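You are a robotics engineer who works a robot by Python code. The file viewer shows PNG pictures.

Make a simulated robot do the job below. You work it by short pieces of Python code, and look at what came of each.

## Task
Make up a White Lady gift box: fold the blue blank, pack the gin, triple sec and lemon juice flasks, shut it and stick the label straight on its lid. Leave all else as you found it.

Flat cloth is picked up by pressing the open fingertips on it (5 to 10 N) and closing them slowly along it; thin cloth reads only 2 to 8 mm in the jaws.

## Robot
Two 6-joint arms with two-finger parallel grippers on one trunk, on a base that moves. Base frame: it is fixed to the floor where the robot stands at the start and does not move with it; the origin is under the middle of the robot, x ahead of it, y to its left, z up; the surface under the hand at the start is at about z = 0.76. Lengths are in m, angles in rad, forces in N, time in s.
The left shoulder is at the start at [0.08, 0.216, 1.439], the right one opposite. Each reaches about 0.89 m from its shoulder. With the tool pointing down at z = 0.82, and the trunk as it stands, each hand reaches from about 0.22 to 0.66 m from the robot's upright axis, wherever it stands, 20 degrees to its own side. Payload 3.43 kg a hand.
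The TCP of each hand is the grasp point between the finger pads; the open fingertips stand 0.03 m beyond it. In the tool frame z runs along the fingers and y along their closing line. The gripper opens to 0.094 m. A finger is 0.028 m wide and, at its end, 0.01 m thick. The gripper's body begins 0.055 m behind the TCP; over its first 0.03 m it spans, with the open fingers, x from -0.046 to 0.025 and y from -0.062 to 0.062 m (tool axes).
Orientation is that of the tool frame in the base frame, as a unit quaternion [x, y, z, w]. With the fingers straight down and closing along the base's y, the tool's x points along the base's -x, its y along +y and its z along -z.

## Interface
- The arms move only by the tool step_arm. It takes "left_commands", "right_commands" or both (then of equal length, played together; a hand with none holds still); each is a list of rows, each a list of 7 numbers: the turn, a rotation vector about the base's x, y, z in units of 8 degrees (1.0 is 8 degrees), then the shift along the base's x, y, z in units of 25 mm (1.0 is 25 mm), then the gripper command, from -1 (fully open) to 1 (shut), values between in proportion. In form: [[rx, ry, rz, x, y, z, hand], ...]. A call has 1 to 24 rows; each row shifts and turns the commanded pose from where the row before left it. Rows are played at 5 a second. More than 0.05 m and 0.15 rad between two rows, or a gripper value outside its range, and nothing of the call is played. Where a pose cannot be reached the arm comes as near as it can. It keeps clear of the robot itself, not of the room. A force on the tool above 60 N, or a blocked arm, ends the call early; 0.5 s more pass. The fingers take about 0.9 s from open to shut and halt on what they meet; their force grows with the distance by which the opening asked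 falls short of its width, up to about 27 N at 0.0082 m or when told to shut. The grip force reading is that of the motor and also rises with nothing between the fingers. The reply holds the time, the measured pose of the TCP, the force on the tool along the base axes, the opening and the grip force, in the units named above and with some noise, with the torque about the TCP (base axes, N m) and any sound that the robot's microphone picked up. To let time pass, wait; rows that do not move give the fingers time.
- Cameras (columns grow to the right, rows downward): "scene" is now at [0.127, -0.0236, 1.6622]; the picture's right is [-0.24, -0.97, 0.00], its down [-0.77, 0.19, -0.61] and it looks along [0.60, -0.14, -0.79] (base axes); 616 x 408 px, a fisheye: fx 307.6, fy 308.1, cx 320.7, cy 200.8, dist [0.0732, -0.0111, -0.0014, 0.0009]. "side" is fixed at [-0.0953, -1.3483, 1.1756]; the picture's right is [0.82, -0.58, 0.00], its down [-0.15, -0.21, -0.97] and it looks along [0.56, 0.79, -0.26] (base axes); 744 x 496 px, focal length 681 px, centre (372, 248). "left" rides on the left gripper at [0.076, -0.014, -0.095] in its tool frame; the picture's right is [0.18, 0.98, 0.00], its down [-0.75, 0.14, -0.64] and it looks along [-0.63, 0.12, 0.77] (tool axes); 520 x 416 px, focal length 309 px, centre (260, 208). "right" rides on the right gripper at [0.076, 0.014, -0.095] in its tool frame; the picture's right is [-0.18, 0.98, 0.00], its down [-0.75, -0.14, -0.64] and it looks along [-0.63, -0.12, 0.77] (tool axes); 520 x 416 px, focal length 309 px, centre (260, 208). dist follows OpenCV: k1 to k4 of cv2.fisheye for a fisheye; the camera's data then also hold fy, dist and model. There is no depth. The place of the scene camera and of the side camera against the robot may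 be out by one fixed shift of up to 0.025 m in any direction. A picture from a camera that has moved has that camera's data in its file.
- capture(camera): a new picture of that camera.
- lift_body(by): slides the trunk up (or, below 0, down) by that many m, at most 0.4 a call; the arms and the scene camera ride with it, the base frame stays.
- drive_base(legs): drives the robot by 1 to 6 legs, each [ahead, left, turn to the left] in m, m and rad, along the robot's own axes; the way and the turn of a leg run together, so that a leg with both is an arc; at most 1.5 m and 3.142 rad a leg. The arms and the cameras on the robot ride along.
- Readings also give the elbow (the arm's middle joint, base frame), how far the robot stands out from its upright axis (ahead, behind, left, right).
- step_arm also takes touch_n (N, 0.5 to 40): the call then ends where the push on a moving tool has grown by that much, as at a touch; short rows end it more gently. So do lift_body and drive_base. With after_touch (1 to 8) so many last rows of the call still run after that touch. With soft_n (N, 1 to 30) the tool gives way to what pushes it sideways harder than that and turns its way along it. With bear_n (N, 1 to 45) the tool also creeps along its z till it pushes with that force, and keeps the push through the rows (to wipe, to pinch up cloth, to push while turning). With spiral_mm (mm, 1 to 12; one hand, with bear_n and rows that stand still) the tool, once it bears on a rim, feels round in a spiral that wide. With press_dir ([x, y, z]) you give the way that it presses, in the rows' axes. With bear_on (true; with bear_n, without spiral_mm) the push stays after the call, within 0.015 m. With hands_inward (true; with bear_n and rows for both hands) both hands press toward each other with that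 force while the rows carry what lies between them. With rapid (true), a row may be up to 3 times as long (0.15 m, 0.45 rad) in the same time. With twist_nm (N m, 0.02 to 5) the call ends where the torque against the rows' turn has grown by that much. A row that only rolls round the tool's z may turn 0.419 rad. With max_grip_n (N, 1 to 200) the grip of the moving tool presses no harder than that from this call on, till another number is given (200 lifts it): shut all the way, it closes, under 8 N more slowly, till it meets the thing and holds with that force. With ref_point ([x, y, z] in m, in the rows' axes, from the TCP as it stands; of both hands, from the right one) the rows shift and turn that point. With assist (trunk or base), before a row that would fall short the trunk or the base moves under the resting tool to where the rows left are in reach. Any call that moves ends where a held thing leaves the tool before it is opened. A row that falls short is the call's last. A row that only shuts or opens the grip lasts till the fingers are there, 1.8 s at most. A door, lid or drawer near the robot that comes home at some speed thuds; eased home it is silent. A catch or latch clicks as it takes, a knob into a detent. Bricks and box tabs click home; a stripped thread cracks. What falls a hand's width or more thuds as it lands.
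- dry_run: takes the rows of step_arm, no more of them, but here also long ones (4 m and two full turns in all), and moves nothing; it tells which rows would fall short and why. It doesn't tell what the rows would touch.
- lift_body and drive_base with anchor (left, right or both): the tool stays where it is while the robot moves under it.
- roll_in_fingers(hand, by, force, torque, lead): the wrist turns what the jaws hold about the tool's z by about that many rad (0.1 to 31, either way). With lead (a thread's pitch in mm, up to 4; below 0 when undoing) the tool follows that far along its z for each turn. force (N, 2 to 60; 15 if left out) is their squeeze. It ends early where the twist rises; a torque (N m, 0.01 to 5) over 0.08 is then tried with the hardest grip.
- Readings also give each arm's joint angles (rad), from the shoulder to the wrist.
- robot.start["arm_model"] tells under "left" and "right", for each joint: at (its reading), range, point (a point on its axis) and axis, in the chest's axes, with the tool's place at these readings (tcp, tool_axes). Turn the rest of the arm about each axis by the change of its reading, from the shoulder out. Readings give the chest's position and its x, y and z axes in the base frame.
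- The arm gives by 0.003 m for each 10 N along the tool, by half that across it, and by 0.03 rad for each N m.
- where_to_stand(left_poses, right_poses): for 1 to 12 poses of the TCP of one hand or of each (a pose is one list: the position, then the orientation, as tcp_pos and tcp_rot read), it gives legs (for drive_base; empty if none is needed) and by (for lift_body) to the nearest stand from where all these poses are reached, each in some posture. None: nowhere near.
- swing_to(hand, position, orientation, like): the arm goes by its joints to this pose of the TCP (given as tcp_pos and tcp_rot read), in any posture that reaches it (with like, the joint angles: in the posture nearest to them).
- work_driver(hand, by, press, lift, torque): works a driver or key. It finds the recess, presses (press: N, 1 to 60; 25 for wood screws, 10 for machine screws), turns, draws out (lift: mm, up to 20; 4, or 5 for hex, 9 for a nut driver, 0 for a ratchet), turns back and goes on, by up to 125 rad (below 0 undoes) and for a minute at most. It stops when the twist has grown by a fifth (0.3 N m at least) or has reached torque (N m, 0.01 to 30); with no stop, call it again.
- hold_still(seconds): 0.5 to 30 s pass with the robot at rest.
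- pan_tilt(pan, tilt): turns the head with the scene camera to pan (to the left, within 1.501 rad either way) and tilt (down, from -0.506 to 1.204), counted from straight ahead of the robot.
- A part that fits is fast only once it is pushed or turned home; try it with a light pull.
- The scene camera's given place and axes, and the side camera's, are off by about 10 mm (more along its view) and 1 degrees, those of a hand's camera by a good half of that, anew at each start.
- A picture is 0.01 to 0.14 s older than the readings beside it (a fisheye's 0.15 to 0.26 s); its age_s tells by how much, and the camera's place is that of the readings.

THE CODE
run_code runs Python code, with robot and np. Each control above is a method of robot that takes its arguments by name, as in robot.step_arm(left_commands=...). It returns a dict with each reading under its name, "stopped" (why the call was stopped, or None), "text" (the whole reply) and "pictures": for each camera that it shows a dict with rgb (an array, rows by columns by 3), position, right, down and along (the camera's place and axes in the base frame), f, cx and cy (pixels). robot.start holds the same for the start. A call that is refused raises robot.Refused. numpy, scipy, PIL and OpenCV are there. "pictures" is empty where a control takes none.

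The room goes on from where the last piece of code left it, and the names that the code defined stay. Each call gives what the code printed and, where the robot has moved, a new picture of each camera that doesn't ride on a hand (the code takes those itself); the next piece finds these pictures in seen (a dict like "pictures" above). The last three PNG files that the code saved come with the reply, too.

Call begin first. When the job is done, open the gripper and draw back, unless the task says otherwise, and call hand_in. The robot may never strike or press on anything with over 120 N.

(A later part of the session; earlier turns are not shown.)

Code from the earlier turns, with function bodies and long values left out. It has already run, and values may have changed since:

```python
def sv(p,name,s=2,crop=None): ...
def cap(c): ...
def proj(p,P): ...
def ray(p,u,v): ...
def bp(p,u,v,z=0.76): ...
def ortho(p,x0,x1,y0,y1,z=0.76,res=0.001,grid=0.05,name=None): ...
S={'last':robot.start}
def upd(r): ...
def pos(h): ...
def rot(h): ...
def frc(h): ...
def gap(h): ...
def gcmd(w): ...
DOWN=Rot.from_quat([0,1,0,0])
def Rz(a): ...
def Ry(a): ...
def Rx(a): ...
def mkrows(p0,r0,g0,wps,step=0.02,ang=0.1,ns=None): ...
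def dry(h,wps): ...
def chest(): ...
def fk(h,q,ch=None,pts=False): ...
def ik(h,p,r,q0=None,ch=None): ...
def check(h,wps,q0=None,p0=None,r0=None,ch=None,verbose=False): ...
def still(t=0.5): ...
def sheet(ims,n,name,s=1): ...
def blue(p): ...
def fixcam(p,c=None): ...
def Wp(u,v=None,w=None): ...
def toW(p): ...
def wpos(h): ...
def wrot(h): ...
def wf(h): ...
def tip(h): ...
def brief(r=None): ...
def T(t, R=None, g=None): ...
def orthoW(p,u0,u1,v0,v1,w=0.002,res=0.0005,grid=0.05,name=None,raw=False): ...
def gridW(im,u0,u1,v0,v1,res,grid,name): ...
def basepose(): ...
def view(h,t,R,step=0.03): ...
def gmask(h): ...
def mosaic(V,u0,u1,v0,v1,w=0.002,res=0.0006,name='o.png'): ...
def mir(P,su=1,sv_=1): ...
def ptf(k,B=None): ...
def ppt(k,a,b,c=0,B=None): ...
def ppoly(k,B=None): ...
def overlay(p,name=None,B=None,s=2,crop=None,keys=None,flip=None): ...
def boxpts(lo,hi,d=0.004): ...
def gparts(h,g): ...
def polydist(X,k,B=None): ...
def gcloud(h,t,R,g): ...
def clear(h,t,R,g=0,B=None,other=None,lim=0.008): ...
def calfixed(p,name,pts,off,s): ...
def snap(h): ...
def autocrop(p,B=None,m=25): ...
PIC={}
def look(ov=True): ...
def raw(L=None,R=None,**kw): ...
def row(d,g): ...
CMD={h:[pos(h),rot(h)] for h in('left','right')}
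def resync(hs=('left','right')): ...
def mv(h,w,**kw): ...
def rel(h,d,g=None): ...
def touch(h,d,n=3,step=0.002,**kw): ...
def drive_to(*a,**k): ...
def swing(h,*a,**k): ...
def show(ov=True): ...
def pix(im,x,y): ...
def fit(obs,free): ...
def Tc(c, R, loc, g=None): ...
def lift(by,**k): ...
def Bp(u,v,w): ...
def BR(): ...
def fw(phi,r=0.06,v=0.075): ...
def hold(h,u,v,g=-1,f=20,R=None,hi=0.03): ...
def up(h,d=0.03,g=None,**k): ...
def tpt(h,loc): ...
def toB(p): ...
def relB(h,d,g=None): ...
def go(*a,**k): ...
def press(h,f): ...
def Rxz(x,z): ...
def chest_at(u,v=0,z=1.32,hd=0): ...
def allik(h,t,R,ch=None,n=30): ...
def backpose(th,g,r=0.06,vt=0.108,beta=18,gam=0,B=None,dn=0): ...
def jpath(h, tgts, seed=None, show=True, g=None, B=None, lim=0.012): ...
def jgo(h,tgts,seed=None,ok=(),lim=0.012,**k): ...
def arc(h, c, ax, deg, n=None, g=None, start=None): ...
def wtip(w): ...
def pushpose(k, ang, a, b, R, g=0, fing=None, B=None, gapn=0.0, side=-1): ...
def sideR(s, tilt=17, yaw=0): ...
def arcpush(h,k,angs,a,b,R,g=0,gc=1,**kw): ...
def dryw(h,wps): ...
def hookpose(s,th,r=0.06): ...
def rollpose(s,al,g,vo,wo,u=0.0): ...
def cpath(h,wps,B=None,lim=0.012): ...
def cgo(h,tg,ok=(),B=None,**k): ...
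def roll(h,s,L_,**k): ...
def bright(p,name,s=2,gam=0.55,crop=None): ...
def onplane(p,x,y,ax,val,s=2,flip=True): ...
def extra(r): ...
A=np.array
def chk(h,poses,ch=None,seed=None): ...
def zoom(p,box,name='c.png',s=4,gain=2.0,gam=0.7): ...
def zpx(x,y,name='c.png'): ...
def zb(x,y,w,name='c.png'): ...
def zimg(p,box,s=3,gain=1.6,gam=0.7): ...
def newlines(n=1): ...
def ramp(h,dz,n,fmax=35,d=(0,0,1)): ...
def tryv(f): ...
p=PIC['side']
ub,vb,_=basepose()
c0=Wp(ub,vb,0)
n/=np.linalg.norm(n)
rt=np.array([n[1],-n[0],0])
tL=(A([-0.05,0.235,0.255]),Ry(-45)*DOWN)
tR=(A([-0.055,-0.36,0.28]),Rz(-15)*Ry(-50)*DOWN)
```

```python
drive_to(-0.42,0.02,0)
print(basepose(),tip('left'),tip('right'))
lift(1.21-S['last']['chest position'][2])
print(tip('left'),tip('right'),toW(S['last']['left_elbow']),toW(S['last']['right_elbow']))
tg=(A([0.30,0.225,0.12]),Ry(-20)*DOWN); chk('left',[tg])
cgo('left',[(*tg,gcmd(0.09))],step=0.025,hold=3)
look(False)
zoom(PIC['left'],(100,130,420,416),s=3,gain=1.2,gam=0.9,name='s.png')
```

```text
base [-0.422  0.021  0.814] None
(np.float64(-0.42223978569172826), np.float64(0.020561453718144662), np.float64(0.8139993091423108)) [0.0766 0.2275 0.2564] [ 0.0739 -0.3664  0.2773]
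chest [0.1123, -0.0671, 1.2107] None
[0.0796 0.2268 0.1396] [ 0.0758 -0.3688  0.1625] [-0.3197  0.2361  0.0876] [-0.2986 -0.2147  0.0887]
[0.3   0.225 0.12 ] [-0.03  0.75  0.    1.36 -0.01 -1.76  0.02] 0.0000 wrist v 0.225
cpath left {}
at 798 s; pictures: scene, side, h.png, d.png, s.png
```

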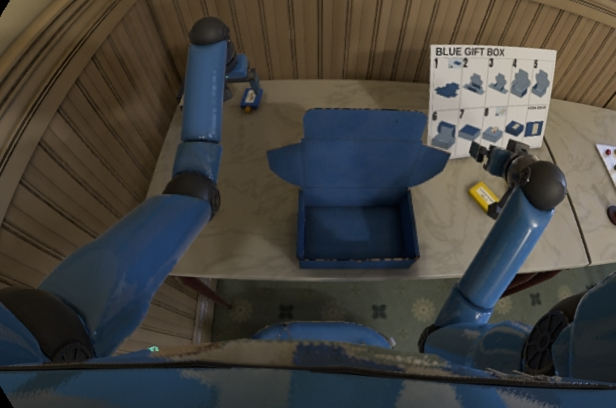

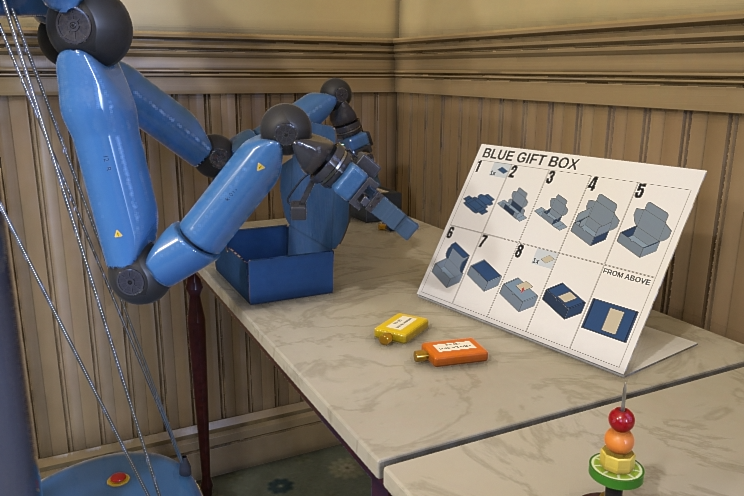

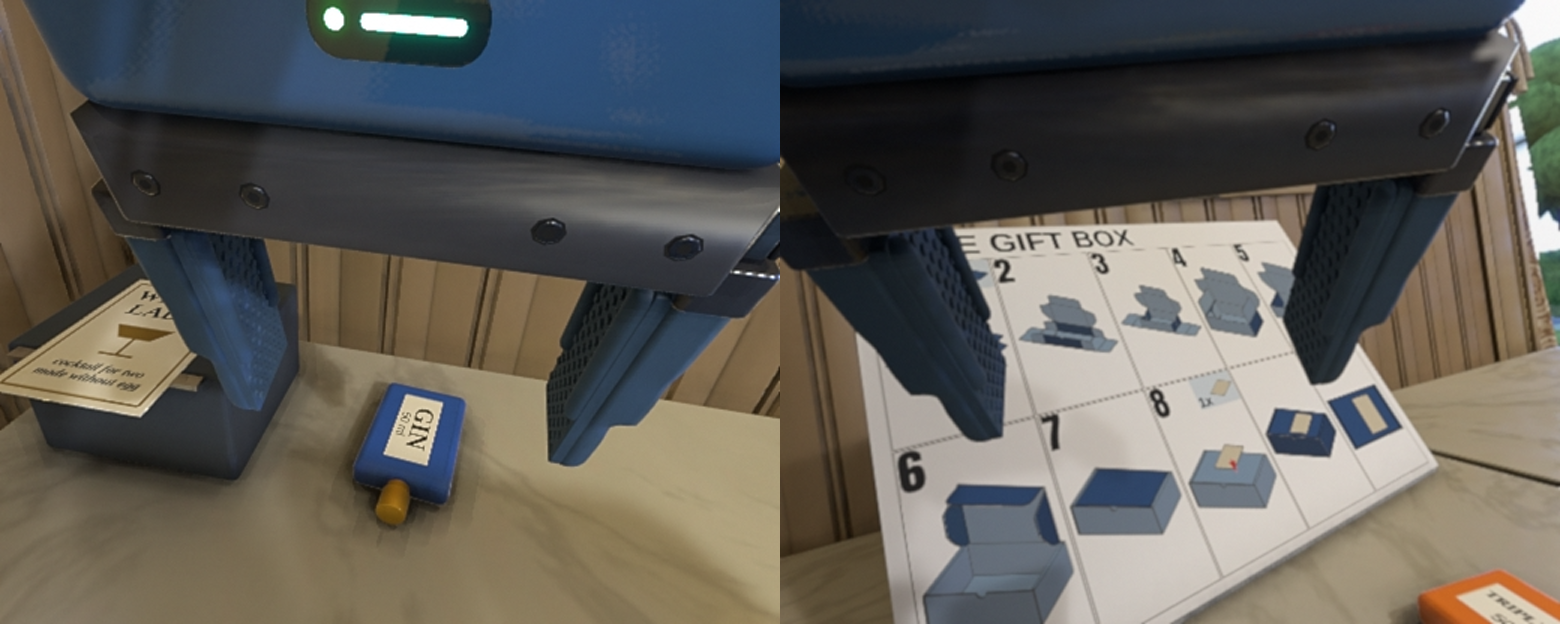

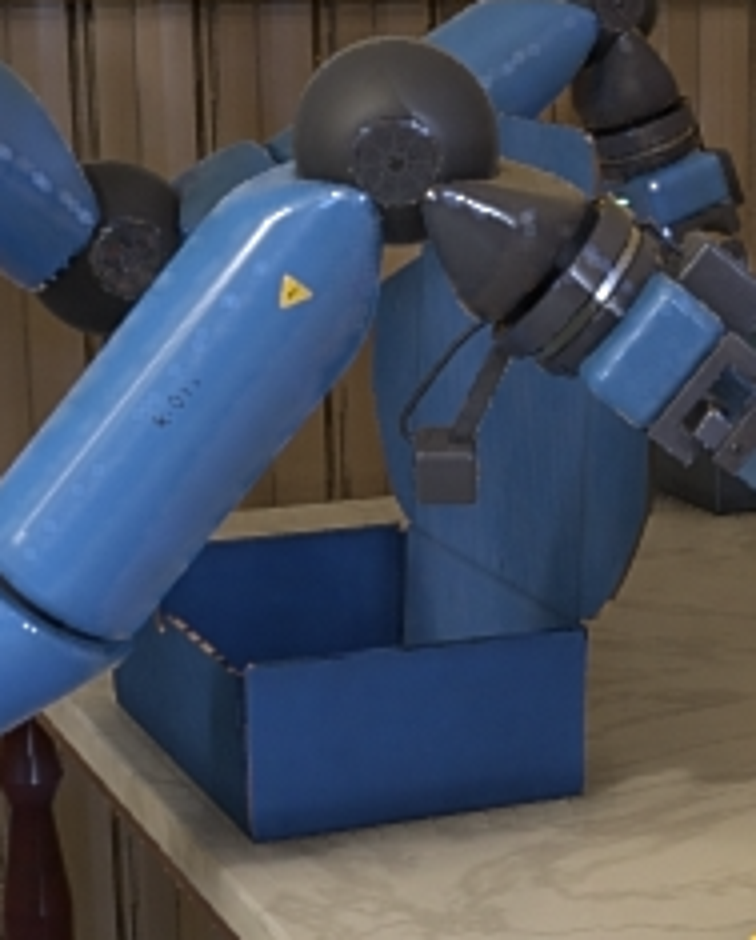

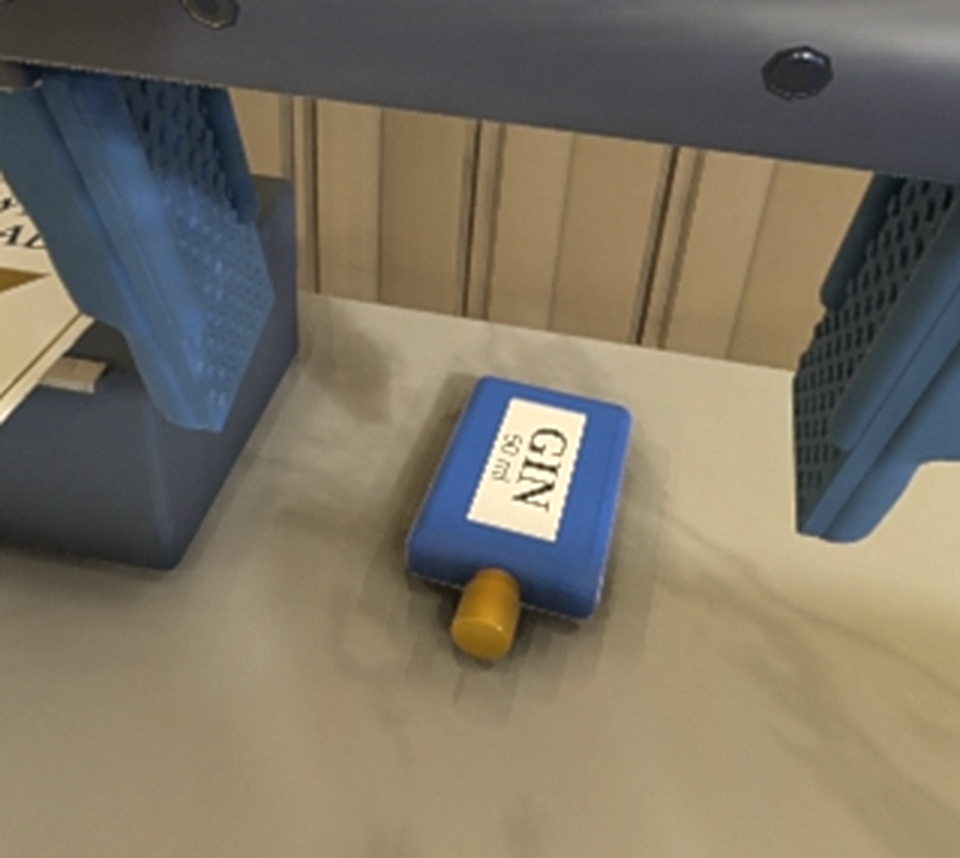

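```python
pG1=PIC['left']
def zw(x,y,w,name='c.png'): return toW(bp(*zpx(x,y,name),0.76+w)).round(4)
for n,(x,y),w in [('lab',(512,398),.02),('lab',(586,411),.02),('lab',(556,543),.02),('lab',(468,520),.02),('L near',(406,552),.01),('L far',(478,385),.015),('R far',(633,415),.015),('R near',(600,600),.01),('cap end',(483,636),.01),('block br',(172,568),0),('block back',(298,358),0),('wall',(550,330),0)]:
    print(n,zw(x,y,w,'s.png'))
cgo('left',[(A([0.30,0.34,0.16]),Ry(-20)*DOWN,-1)],step=0.02,hold=3)
pG2=snap('left'); zoom(pG2,(60,130,460,416),s=3,gain=1.1,gam=0.9,name='c.png')
cgo('left',[(A([0.35,0.228,0.075]),Ry(-22)*DOWN,gcmd(0.08))],step=0.02,hold=3)
pG3=snap('left'); zoom(pG3,(100,130,420,416),s=3,gain=1.2,gam=0.9,name='e.png')
```

```text
lab [0.4167 0.2366 0.02  ]
lab [0.4167 0.2123 0.02  ]
lab [0.3606 0.2156 0.02  ]
lab [0.3625 0.2403 0.02  ]
L near [0.3561 0.256  0.01  ]
L far [0.4262 0.2493 0.015 ]
R far [0.4248 0.1968 0.015 ]
R near [0.3532 0.2017 0.01  ]
cap end [0.335  0.2302 0.01  ]
block br [0.3431 0.3199 0.    ]
block back [0.4415 0.3193 0.    ]
wall [0.4854 0.2303 0.    ]
cpath left {}
cpath left {}
at 802 s; pictures: scene, side, c.png, e.png
```

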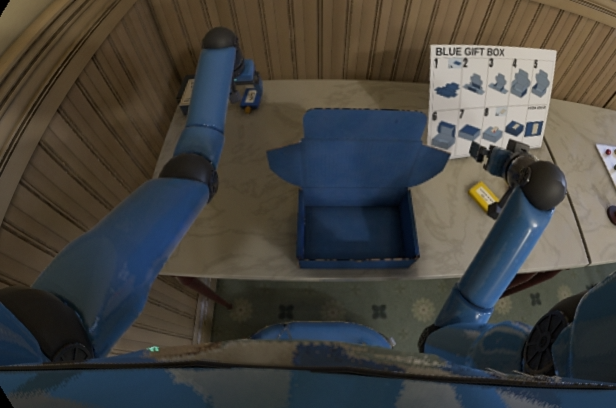

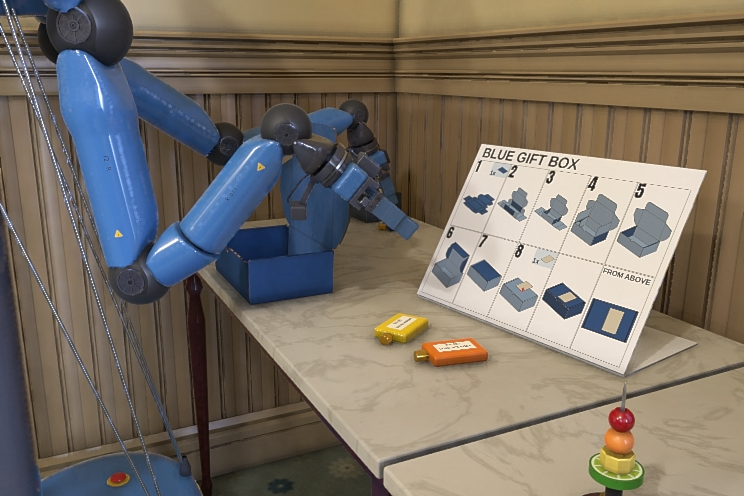

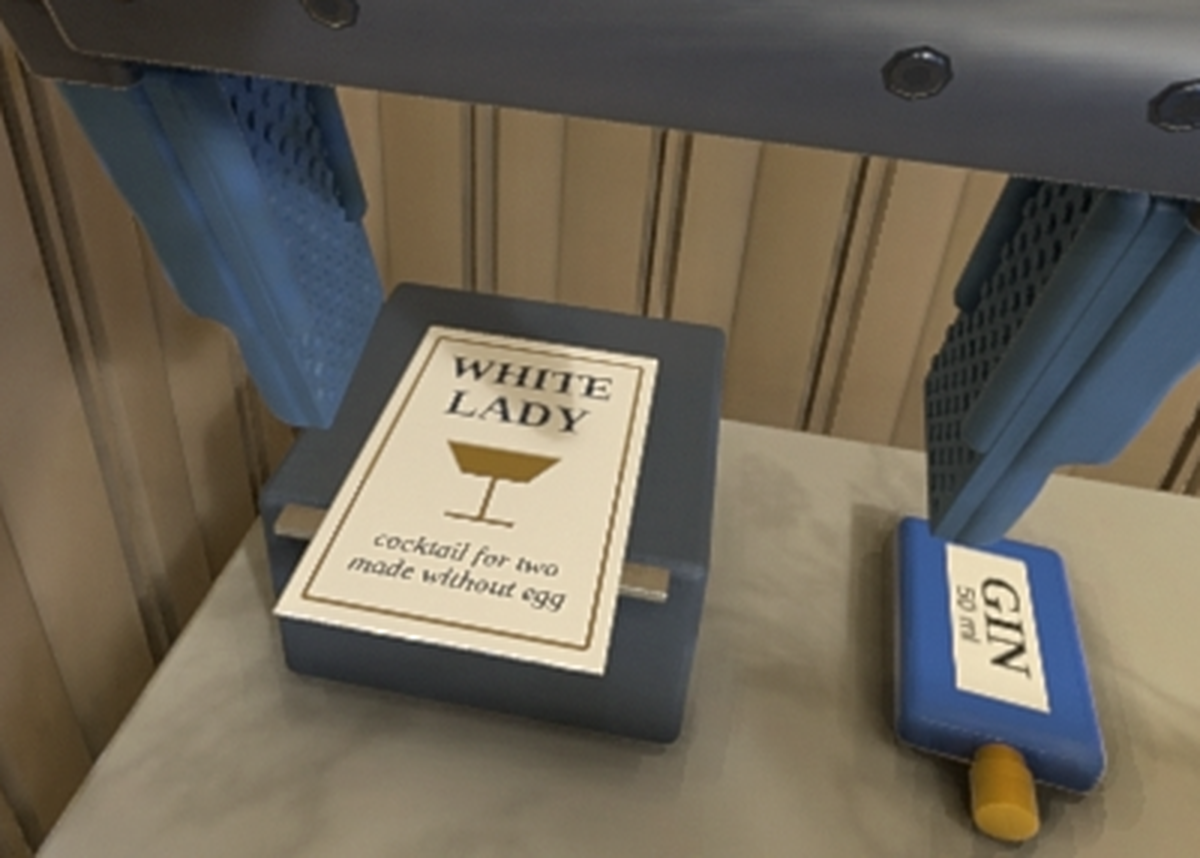

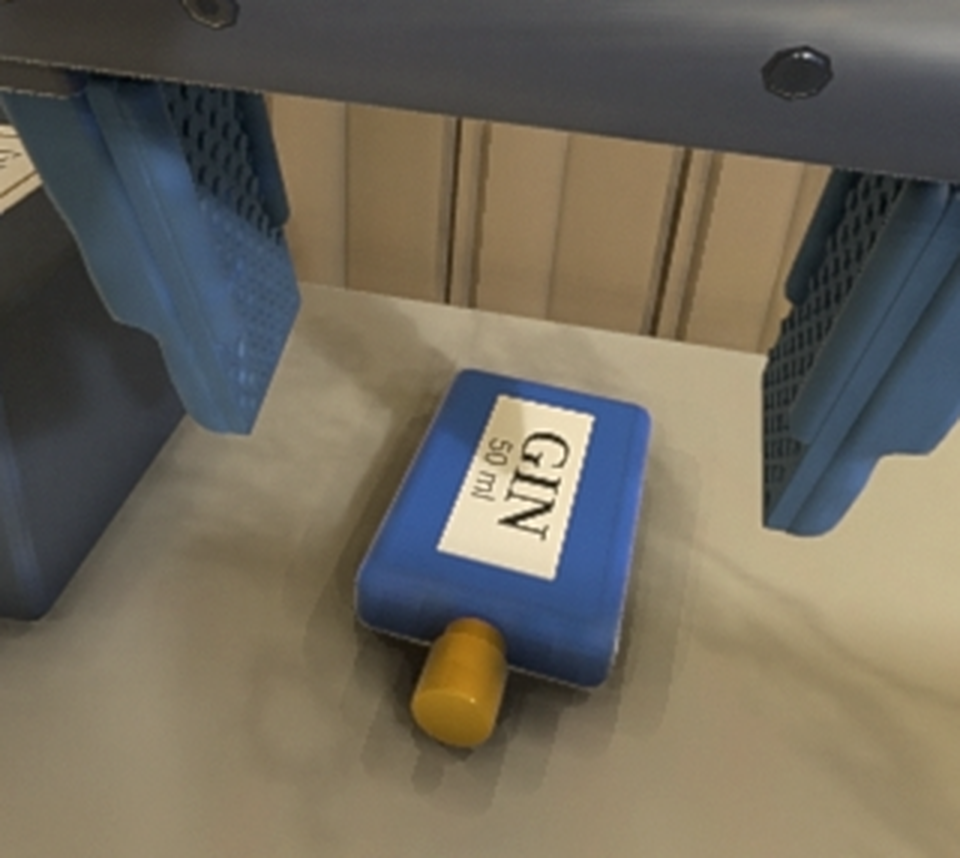

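```python
def tri(obs):
    M=np.zeros((3,3)); b=np.zeros(3); L=[]
    for p,u,v in obs:
        d=ray(p,u,v); d=d/np.linalg.norm(d); Q=np.eye(3)-np.outer(d,d); M+=Q; b+=Q@p['position']; L.append((Q,p['position']))
    X=np.linalg.solve(M,b); return toW(X),np.array([np.linalg.norm(Q@(X-o))*1000 for Q,o in L]).round(1)
G=[]
for a,b,c in zip([(512,398),(586,411),(556,543),(468,520)],[(499,395),(594,414),(554,580),(437,549)],[(946,541),(1024,560),(1050,713),(956,687)]):
    X,e=tri([zpx(*a,'s.png'),zpx(*b,'e.png'),zpx(*c,'c.png')]); G.append(X); print(X.round(4),e)
G=A(G); print(G.mean(0),np.degrees(np.arctan2(*((G[0]+G[1]-G[2]-G[3])[[1,0]]))))
for n,(x,y),w in [('L near',(356,595),.011),('R near',(614,665),.011),('R far',(651,420),.016),('L far',(457,375),.016),('cap',(455,717),.011)]: print(n,zw(x,y,w,'e.png'))
# label near corners from the first view (h.png coordinates) and the second
print(tri([(pG1,(780-141)/1.5,(624-417)/1.5),zpx(605,674,'c.png')]))
print(tri([(pG1,(780-141)/1.5,(624-280)/1.5),zpx(431,326,'c.png')]))
for w in (0.07,0.074):
    print(w,[zw(x,y,w,'c.png')[:2].tolist() for x,y in [(431,326),(658,359),(605,674),(274,612)]])
```

```text
[0.4277 0.2378 0.0119] [1.  0.5 0.8]
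[0.4256 0.2124 0.0128] [0.3 0.2 0. ]
[0.3695 0.216  0.0112] [0.9 0.8 0.3]
[0.3717 0.242  0.0111] [1.  0.7 0.4]
[0.3986 0.2271 0.0118] -3.999948944219031
L near [0.3564 0.2561 0.011 ]
R near [0.3527 0.2028 0.011 ]
R far [0.4233 0.1981 0.016 ]
L far [0.428  0.2502 0.016 ]
cap [0.3349 0.2307 0.011 ]
(array([0.3118, 0.3404, 0.0703]), array([0.4, 0.4]))
(array([0.4254, 0.4208, 0.0696]), array([0.5, 0.5]))
0.07 [[0.4257, 0.4207], [0.428, 0.3436], [0.3124, 0.3403], [0.3106, 0.4177]]
0.074 [[0.4206, 0.4187], [0.4228, 0.3433], [0.3097, 0.3401], [0.3079, 0.4158]]
at 802 s; pictures: none, as the robot has not moved
```

```python
print(np.mean([zw(x,y,.02,'e.png') for x,y in [(499,395),(594,414),(554,580),(437,549)]],0))
Rg=Rz(-4)*Ry(-27)*DOWN
chk('left',[(A([0.388,0.227,0.05]),Rg),(A([0.39,0.227,0.010]),Rg)])
mv('left',T(A([0.385,0.227,0.045]),Rg,gcmd(0.075)),step=0.012,hold=1,quiet=True)
mv('left',T(A([0.389,0.227,0.018]),Rg,gcmd(0.075)),step=0.008,hold=3,quiet=True)
print(tip('left'),wf('left'),S['last']['left_joint angles'])
zoom(snap('left'),(100,130,420,416),s=3,gain=1.2,gam=0.9,name='e.png')
```

```text
[0.3902 0.227  0.02  ]
[0.388 0.227 0.05 ] [-0.01  0.9   0.    0.8   0.03 -1.23 -0.07] 0.0000 wrist v 0.234
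[0.39  0.227 0.01 ] [-0.01  0.93  0.    0.62  0.03 -1.08 -0.07] 0.0000 wrist v 0.234
[0.3885 0.2277 0.0175] [-0.7381  0.1874 -0.3   ] [-0.014, 0.916, 0.0, 0.668, 0.031, -1.119, -0.075]
at 805 s; pictures: scene, side, e.png
```

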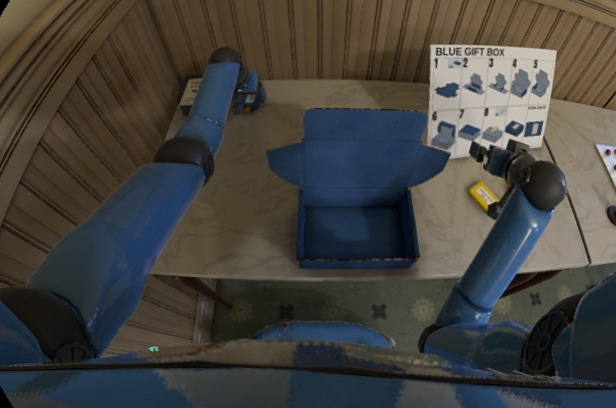

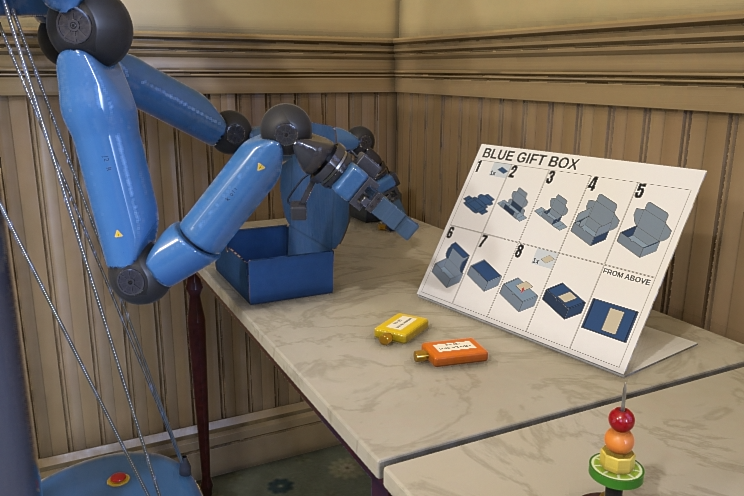

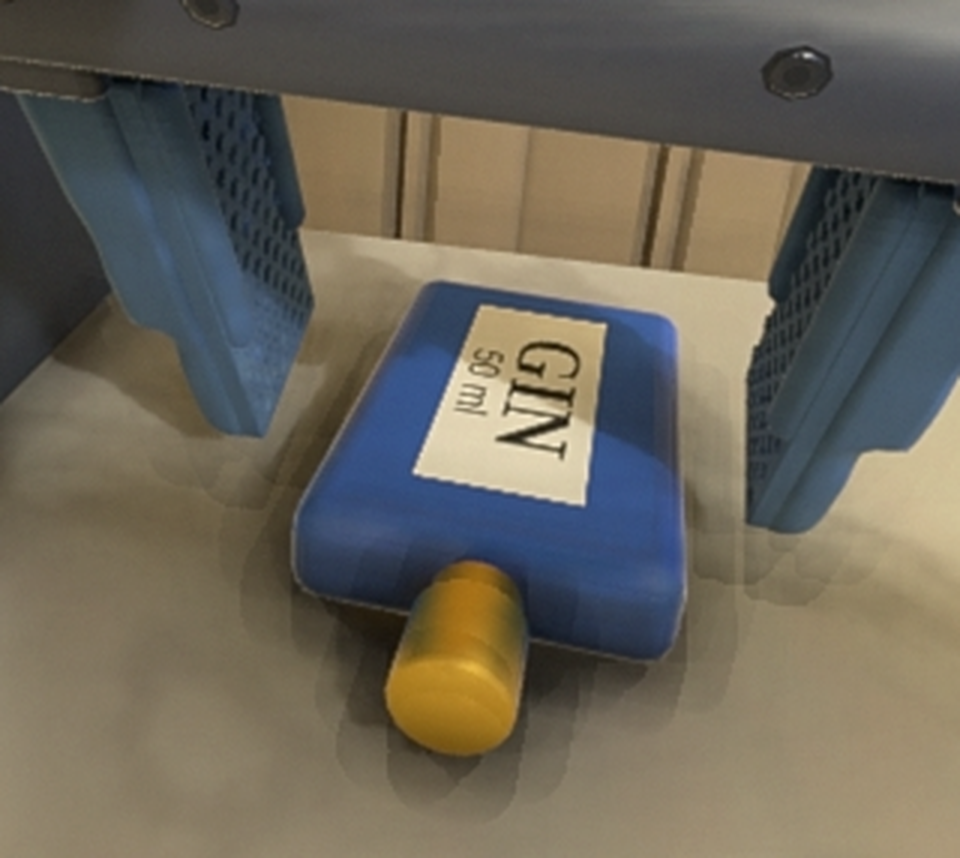

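```python
G=A([tri([(pG3,*zpx(*b,'e.png')[1:]),zpx(*a,'e.png')])[0] for a,b in zip([(482,305),(607,323),(585,506),(413,473)],[(499,395),(594,414),(554,580),(437,549)])]); print(G.round(4))
print([zw(x,y,.009,'e.png') for x,y in [(293,550),(688,600),(452,705)]])
r=mv('left',T(A([0.394,0.2265,0.008]),Rg,gcmd(0.075)),step=0.004,hold=2,touch_n=4)
mv('left',T(*wtip(CMD['left']),1),hold=6,max_grip_n=20)
print(gap('left'),wf('left'))
w0=tip('left')[2]
mv('left',rel('left',[-0.005,0,0.03]),step=0.008,hold=5)
zoom(snap('left'),(100,130,420,416),s=3,gain=1.2,gam=0.9,name='e.png')
```

```text
[[0.4192 0.2365 0.0186]
 [0.4176 0.2121 0.0189]
 [0.361  0.2163 0.0211]
 [0.3637 0.2404 0.0204]]
[array([0.3581, 0.2549, 0.009 ]), array([0.3592, 0.2004, 0.009 ]), array([0.3373, 0.2299, 0.009 ])]
L tip [0.3934 0.2272 0.0074] z [ 0.45 -0.03 -0.89] y [0.07 1.   0.  ] F [-0.2 -0.   1.5] gap 0.0751 gf 0.1
R tip [ 0.0756 -0.369   0.1596] z [ 0.74 -0.2  -0.64] y [0.26 0.97 0.  ] F [-0.5 -0.4  0.3] gap 0.0942 gf 0.1
L tip [0.3937 0.2275 0.008 ] z [ 0.46 -0.04 -0.89] y [ 0.07  1.   -0.  ] F [ 0.2 -0.3  1.2] gap 0.0555 gf 16.0
R tip [ 0.0753 -0.369   0.1597] z [ 0.74 -0.2  -0.64] y [0.26 0.97 0.  ] F [ 0.4 -0.   0.3] gap 0.0942 gf 0.1
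0.0555 [ 0.2442 -0.2652  1.2   ]
L tip [0.3892 0.2264 0.0382] z [ 0.46 -0.04 -0.89] y [ 0.07  1.   -0.  ] F [ 0.2  0.4 -0.8] gap 0.0555 gf 16.4
R tip [ 0.0756 -0.369   0.1596] z [ 0.74 -0.2  -0.64] y [0.26 0.97 0.  ] F [1.  1.  0.2] gap 0.0942 gf 0.0
at 811 s; pictures: scene, side, e.png
```

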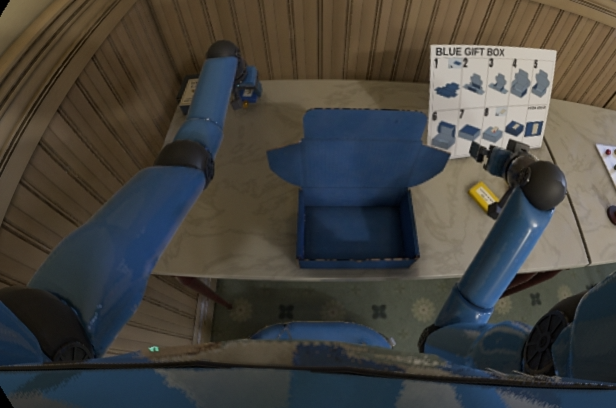

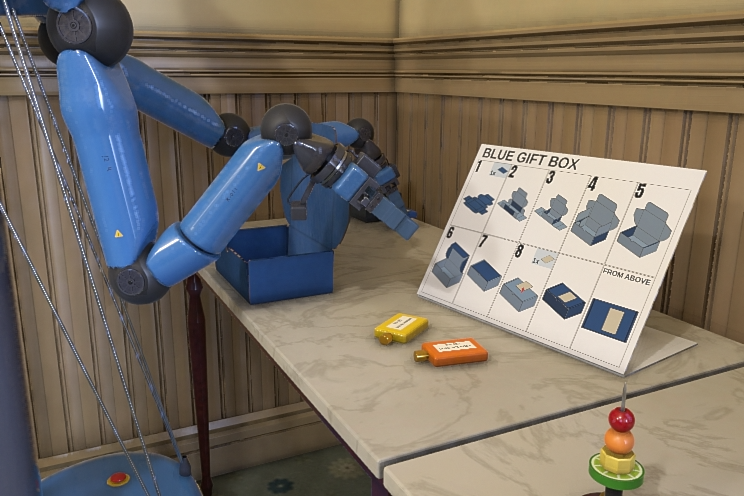

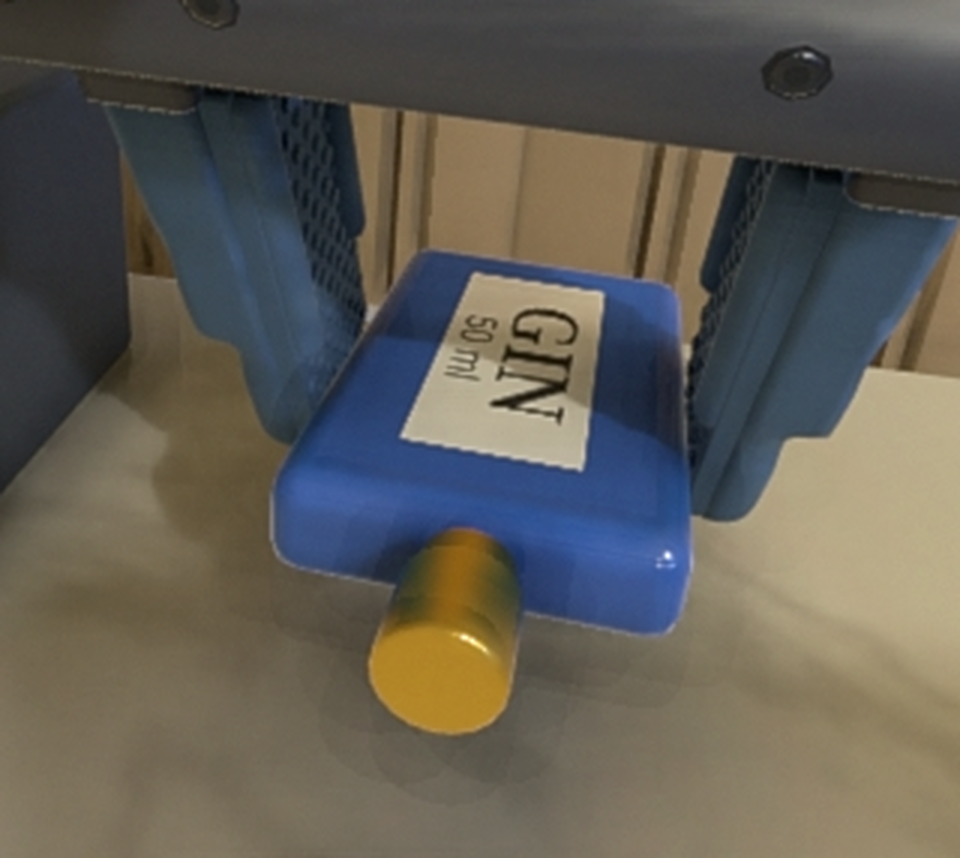

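```python
Rg=Ry(-27)*DOWN
cgo('left',[(A([0.36,0.227,0.09]),Rg,None),(A([0.22,0.235,0.09]),Rg,None)],step=0.02)
lift(0.12)
drive_to(-0.56,0.0,0)
print(basepose(),tip('left'),tip('right'),gap('left'),S['last']['chest position'])
for v in (0.03,0.04,0.045):
    print(v,clear('left',Bp(0.02,v,0.011),BR()*Rg,0.064,lim=0.012))
chk('left',[(A([-0.04,0.22,0.14]),Rg),(Bp(0.0,0.04,0.13),BR()*Rg),(Bp(0.02,0.04,0.011),BR()*Rg)])
look()
```

```text
cpath left {}
chest [0.1109, -0.067, 1.3288] None
base [-0.561 -0.002 -0.103] None
(np.float64(-0.5605927624556839), np.float64(-0.00213885069726693), np.float64(-0.10273316306700764)) [0.0859 0.2064 0.2077] [-0.0652 -0.3937  0.2794] 0.0555 [-0.0249, -0.0655, 1.3298]
0.03 ['f+-base 3', 'f+-table 5', 'f--base 3', 'f--table 5']
0.04 ['f+-base 3', 'f+-table 5', 'f--base 3', 'f--table 5']
0.045 ['f+-base 3', 'f+-table 5', 'f--base 3', 'f--table 5', 'body-efL 11', 'body-spL 9', 'body-inL 9']
[-0.04  0.22  0.14] [ 0.01  0.02  0.    2.12  0.   -1.67 -0.01] 0.0000 wrist v 0.220
[-0.048 -0.025  0.13 ] [-0.64  0.2   0.    1.87 -0.28 -1.67  0.57] 0.0000 wrist v -0.026
[-0.028 -0.025  0.011] [-0.61  0.18  0.    1.51 -0.28 -1.31  0.64] 0.0000 wrist v -0.026
at 817 s; pictures: scene, side, h.png, s.png, d.png
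```

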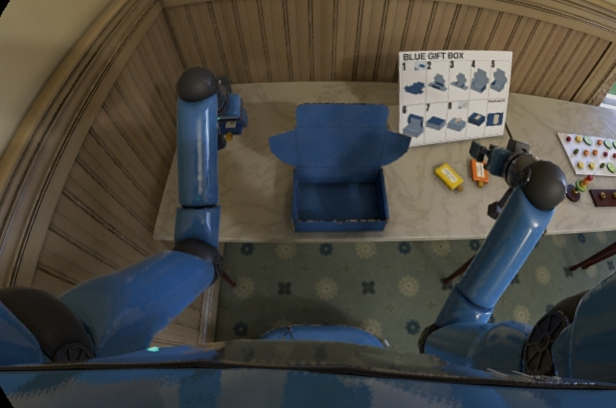

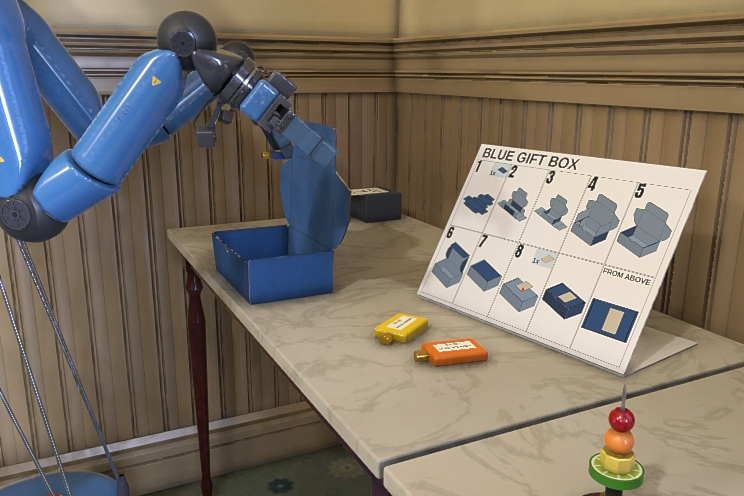

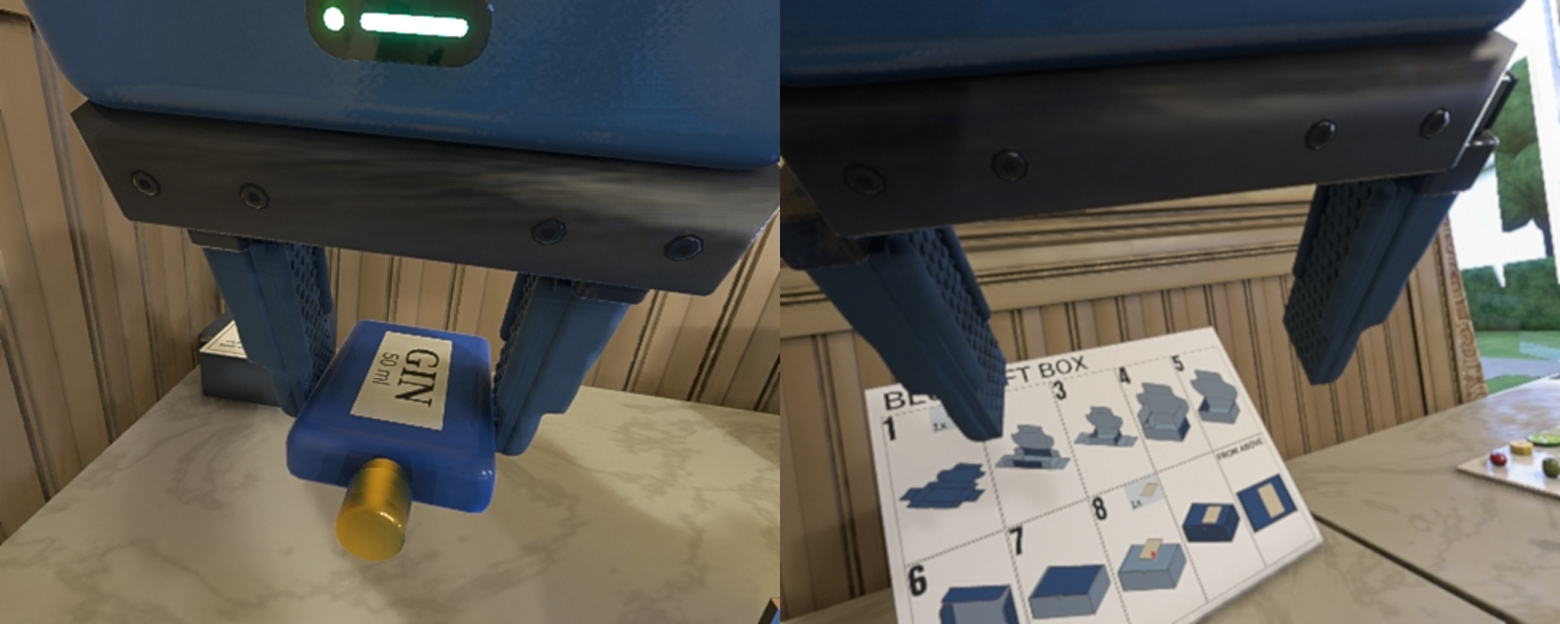

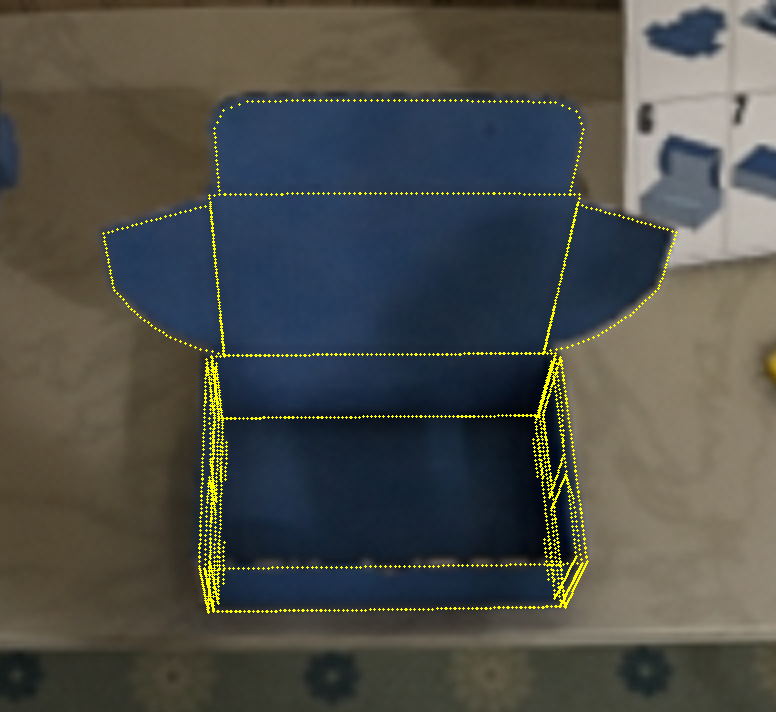

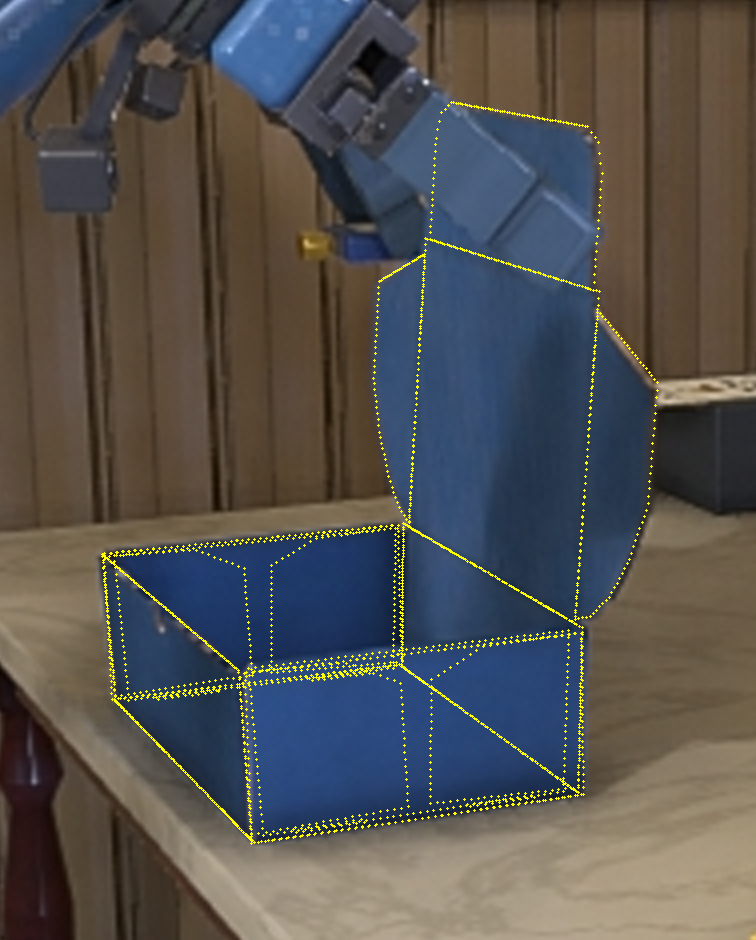

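```python
Rb=BR()*Rg
cgo('left',[(A([-0.05,0.215,0.14]),Rg,None),(Bp(0.005,0.04,0.125),Rb,None),(Bp(0.018,0.04,0.09),Rb,None)],step=0.018,hold=1)
cgo('left',[(Bp(0.018,0.04,0.02),Rb,None)],step=0.008,hold=3)
print(toB(tip('left')),wf('left'))
look()
```

```text
cpath left {}
cpath left {}
[0.0175 0.0399 0.0189] [-0.3485 -0.3586 -0.8   ]
at 826 s; pictures: scene, side, h.png, s.png, d.png
```

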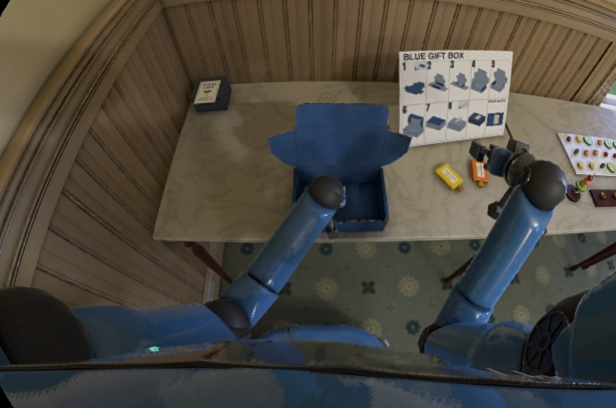

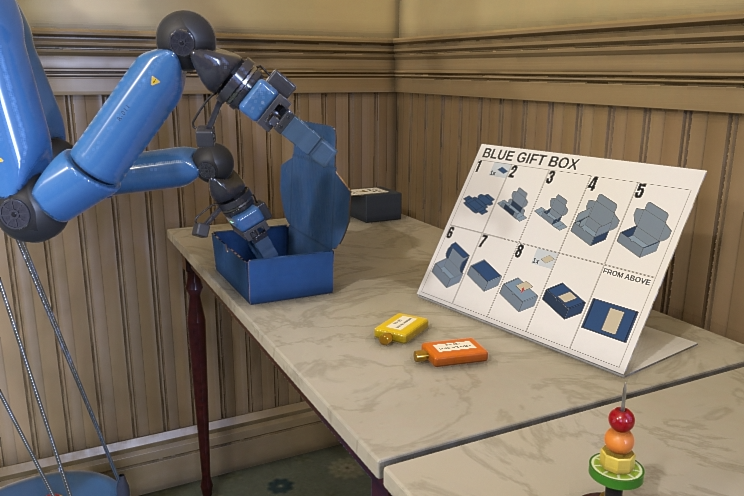

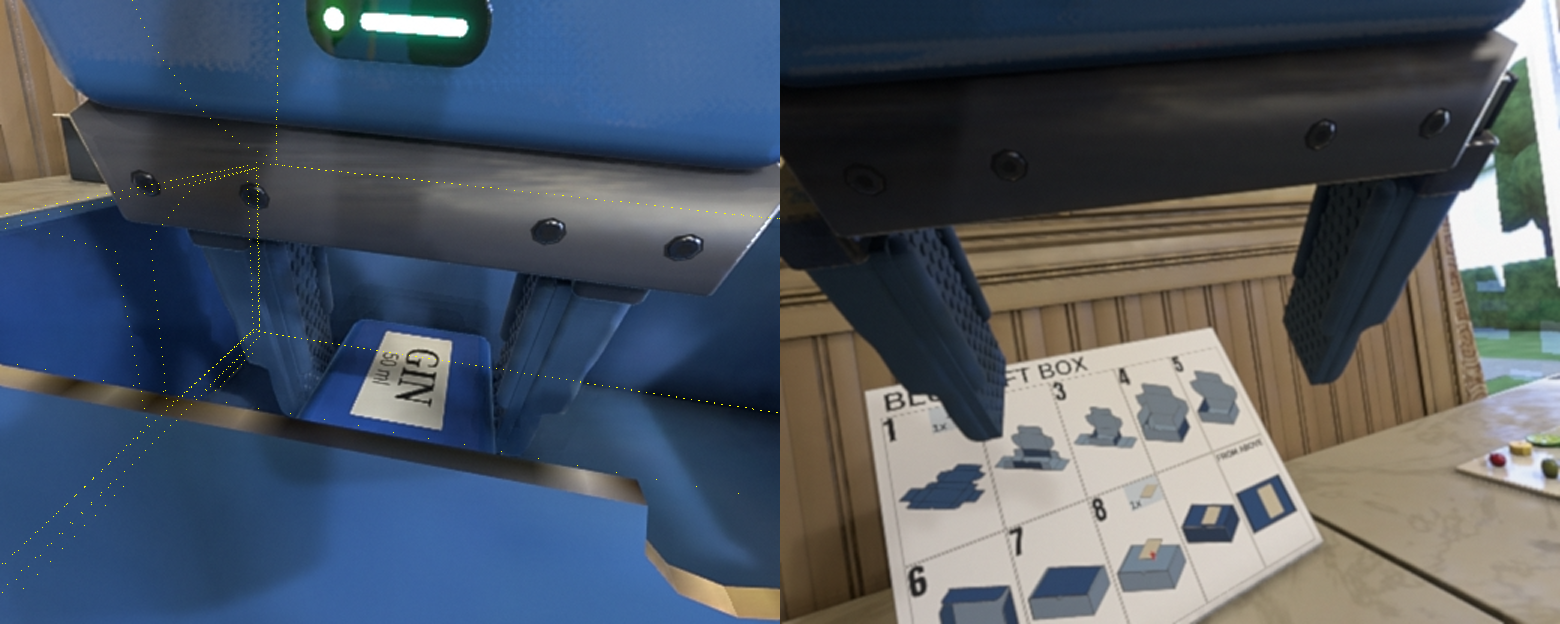

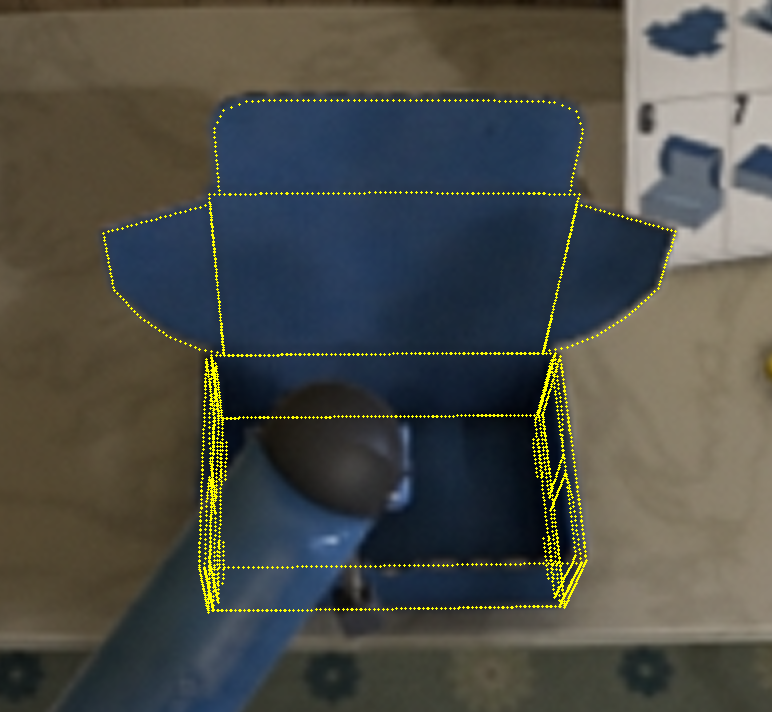

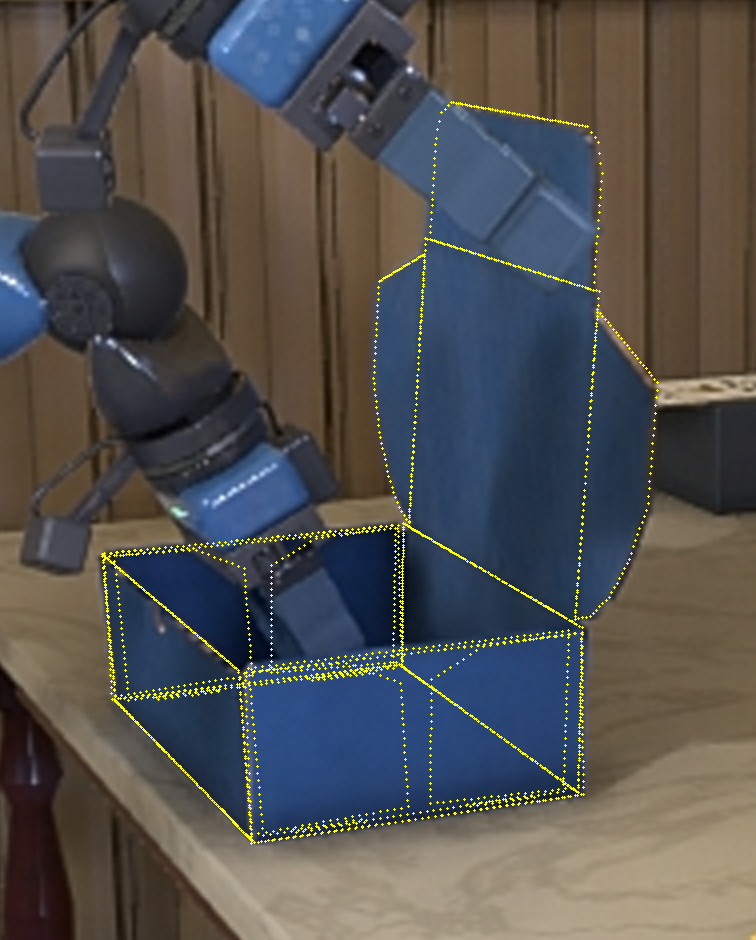

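```python
r=mv('left',T(Bp(0.018,0.04,0.009),Rb,None),step=0.002,touch_n=2.5,quiet=True); print(r['stopped'],toB(tip('left')),wf('left'))
mv('left',T(*wtip(CMD['left']),gcmd(0.068)),hold=5,quiet=True)
mv('left',T(Bp(0.016,0.04,0.045),Rb,gcmd(0.068)),step=0.01,quiet=True,max_grip_n=200)
R0=BR()*DOWN
cgo('left',[(Bp(0.012,-0.008,0.05),Ry(-6)*R0,1)],step=0.012,hold=3)
p=snap('left'); zoom(p,(60,130,420,416),s=3,gain=1.8,name='c.png')
mv('left',T(Bp(0.012,-0.006,0.008),Ry(-3)*R0,1),step=0.008,hold=1,quiet=True)
mv('left',T(Bp(0.012,0.037,0.008),Ry(-3)*R0,1),step=0.004,hold=3)
mv('left',T(Bp(0.012,0.025,0.012),Ry(-3)*R0,1),step=0.006,quiet=True)
mv('left',T(Bp(0.0,0.02,0.05),Ry(-6)*R0,1),step=0.012,hold=3,quiet=True)
look()
```

```text
>> stopped in row 6 (left hand): the force on the tool changed by as much as was asked; the commanded pose now lies on the row's line, as far along as the tool got
stopped in row 6 (left hand): the force on the tool changed by as much as was asked; the commanded pose now lies on the row's line, as far along as the tool got [0.018  0.0392 0.0108] [-0.6394  0.203   0.2   ]
cpath left {}
L tip [-0.0366 -0.027   0.0079] z [ 0.05  0.   -1.  ] y [-0.01  1.   -0.  ] F [-0.6 -0.6 -0.3] gap 0.0 gf 21.4
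R tip [-0.0657 -0.394   0.2822] z [ 0.74 -0.21 -0.64] y [0.27 0.96 0.  ] F [-0.1  0.2  0.6] gap 0.0942 gf 0.1
at 839 s; pictures: scene, side, h.png, s.png, d.png
```

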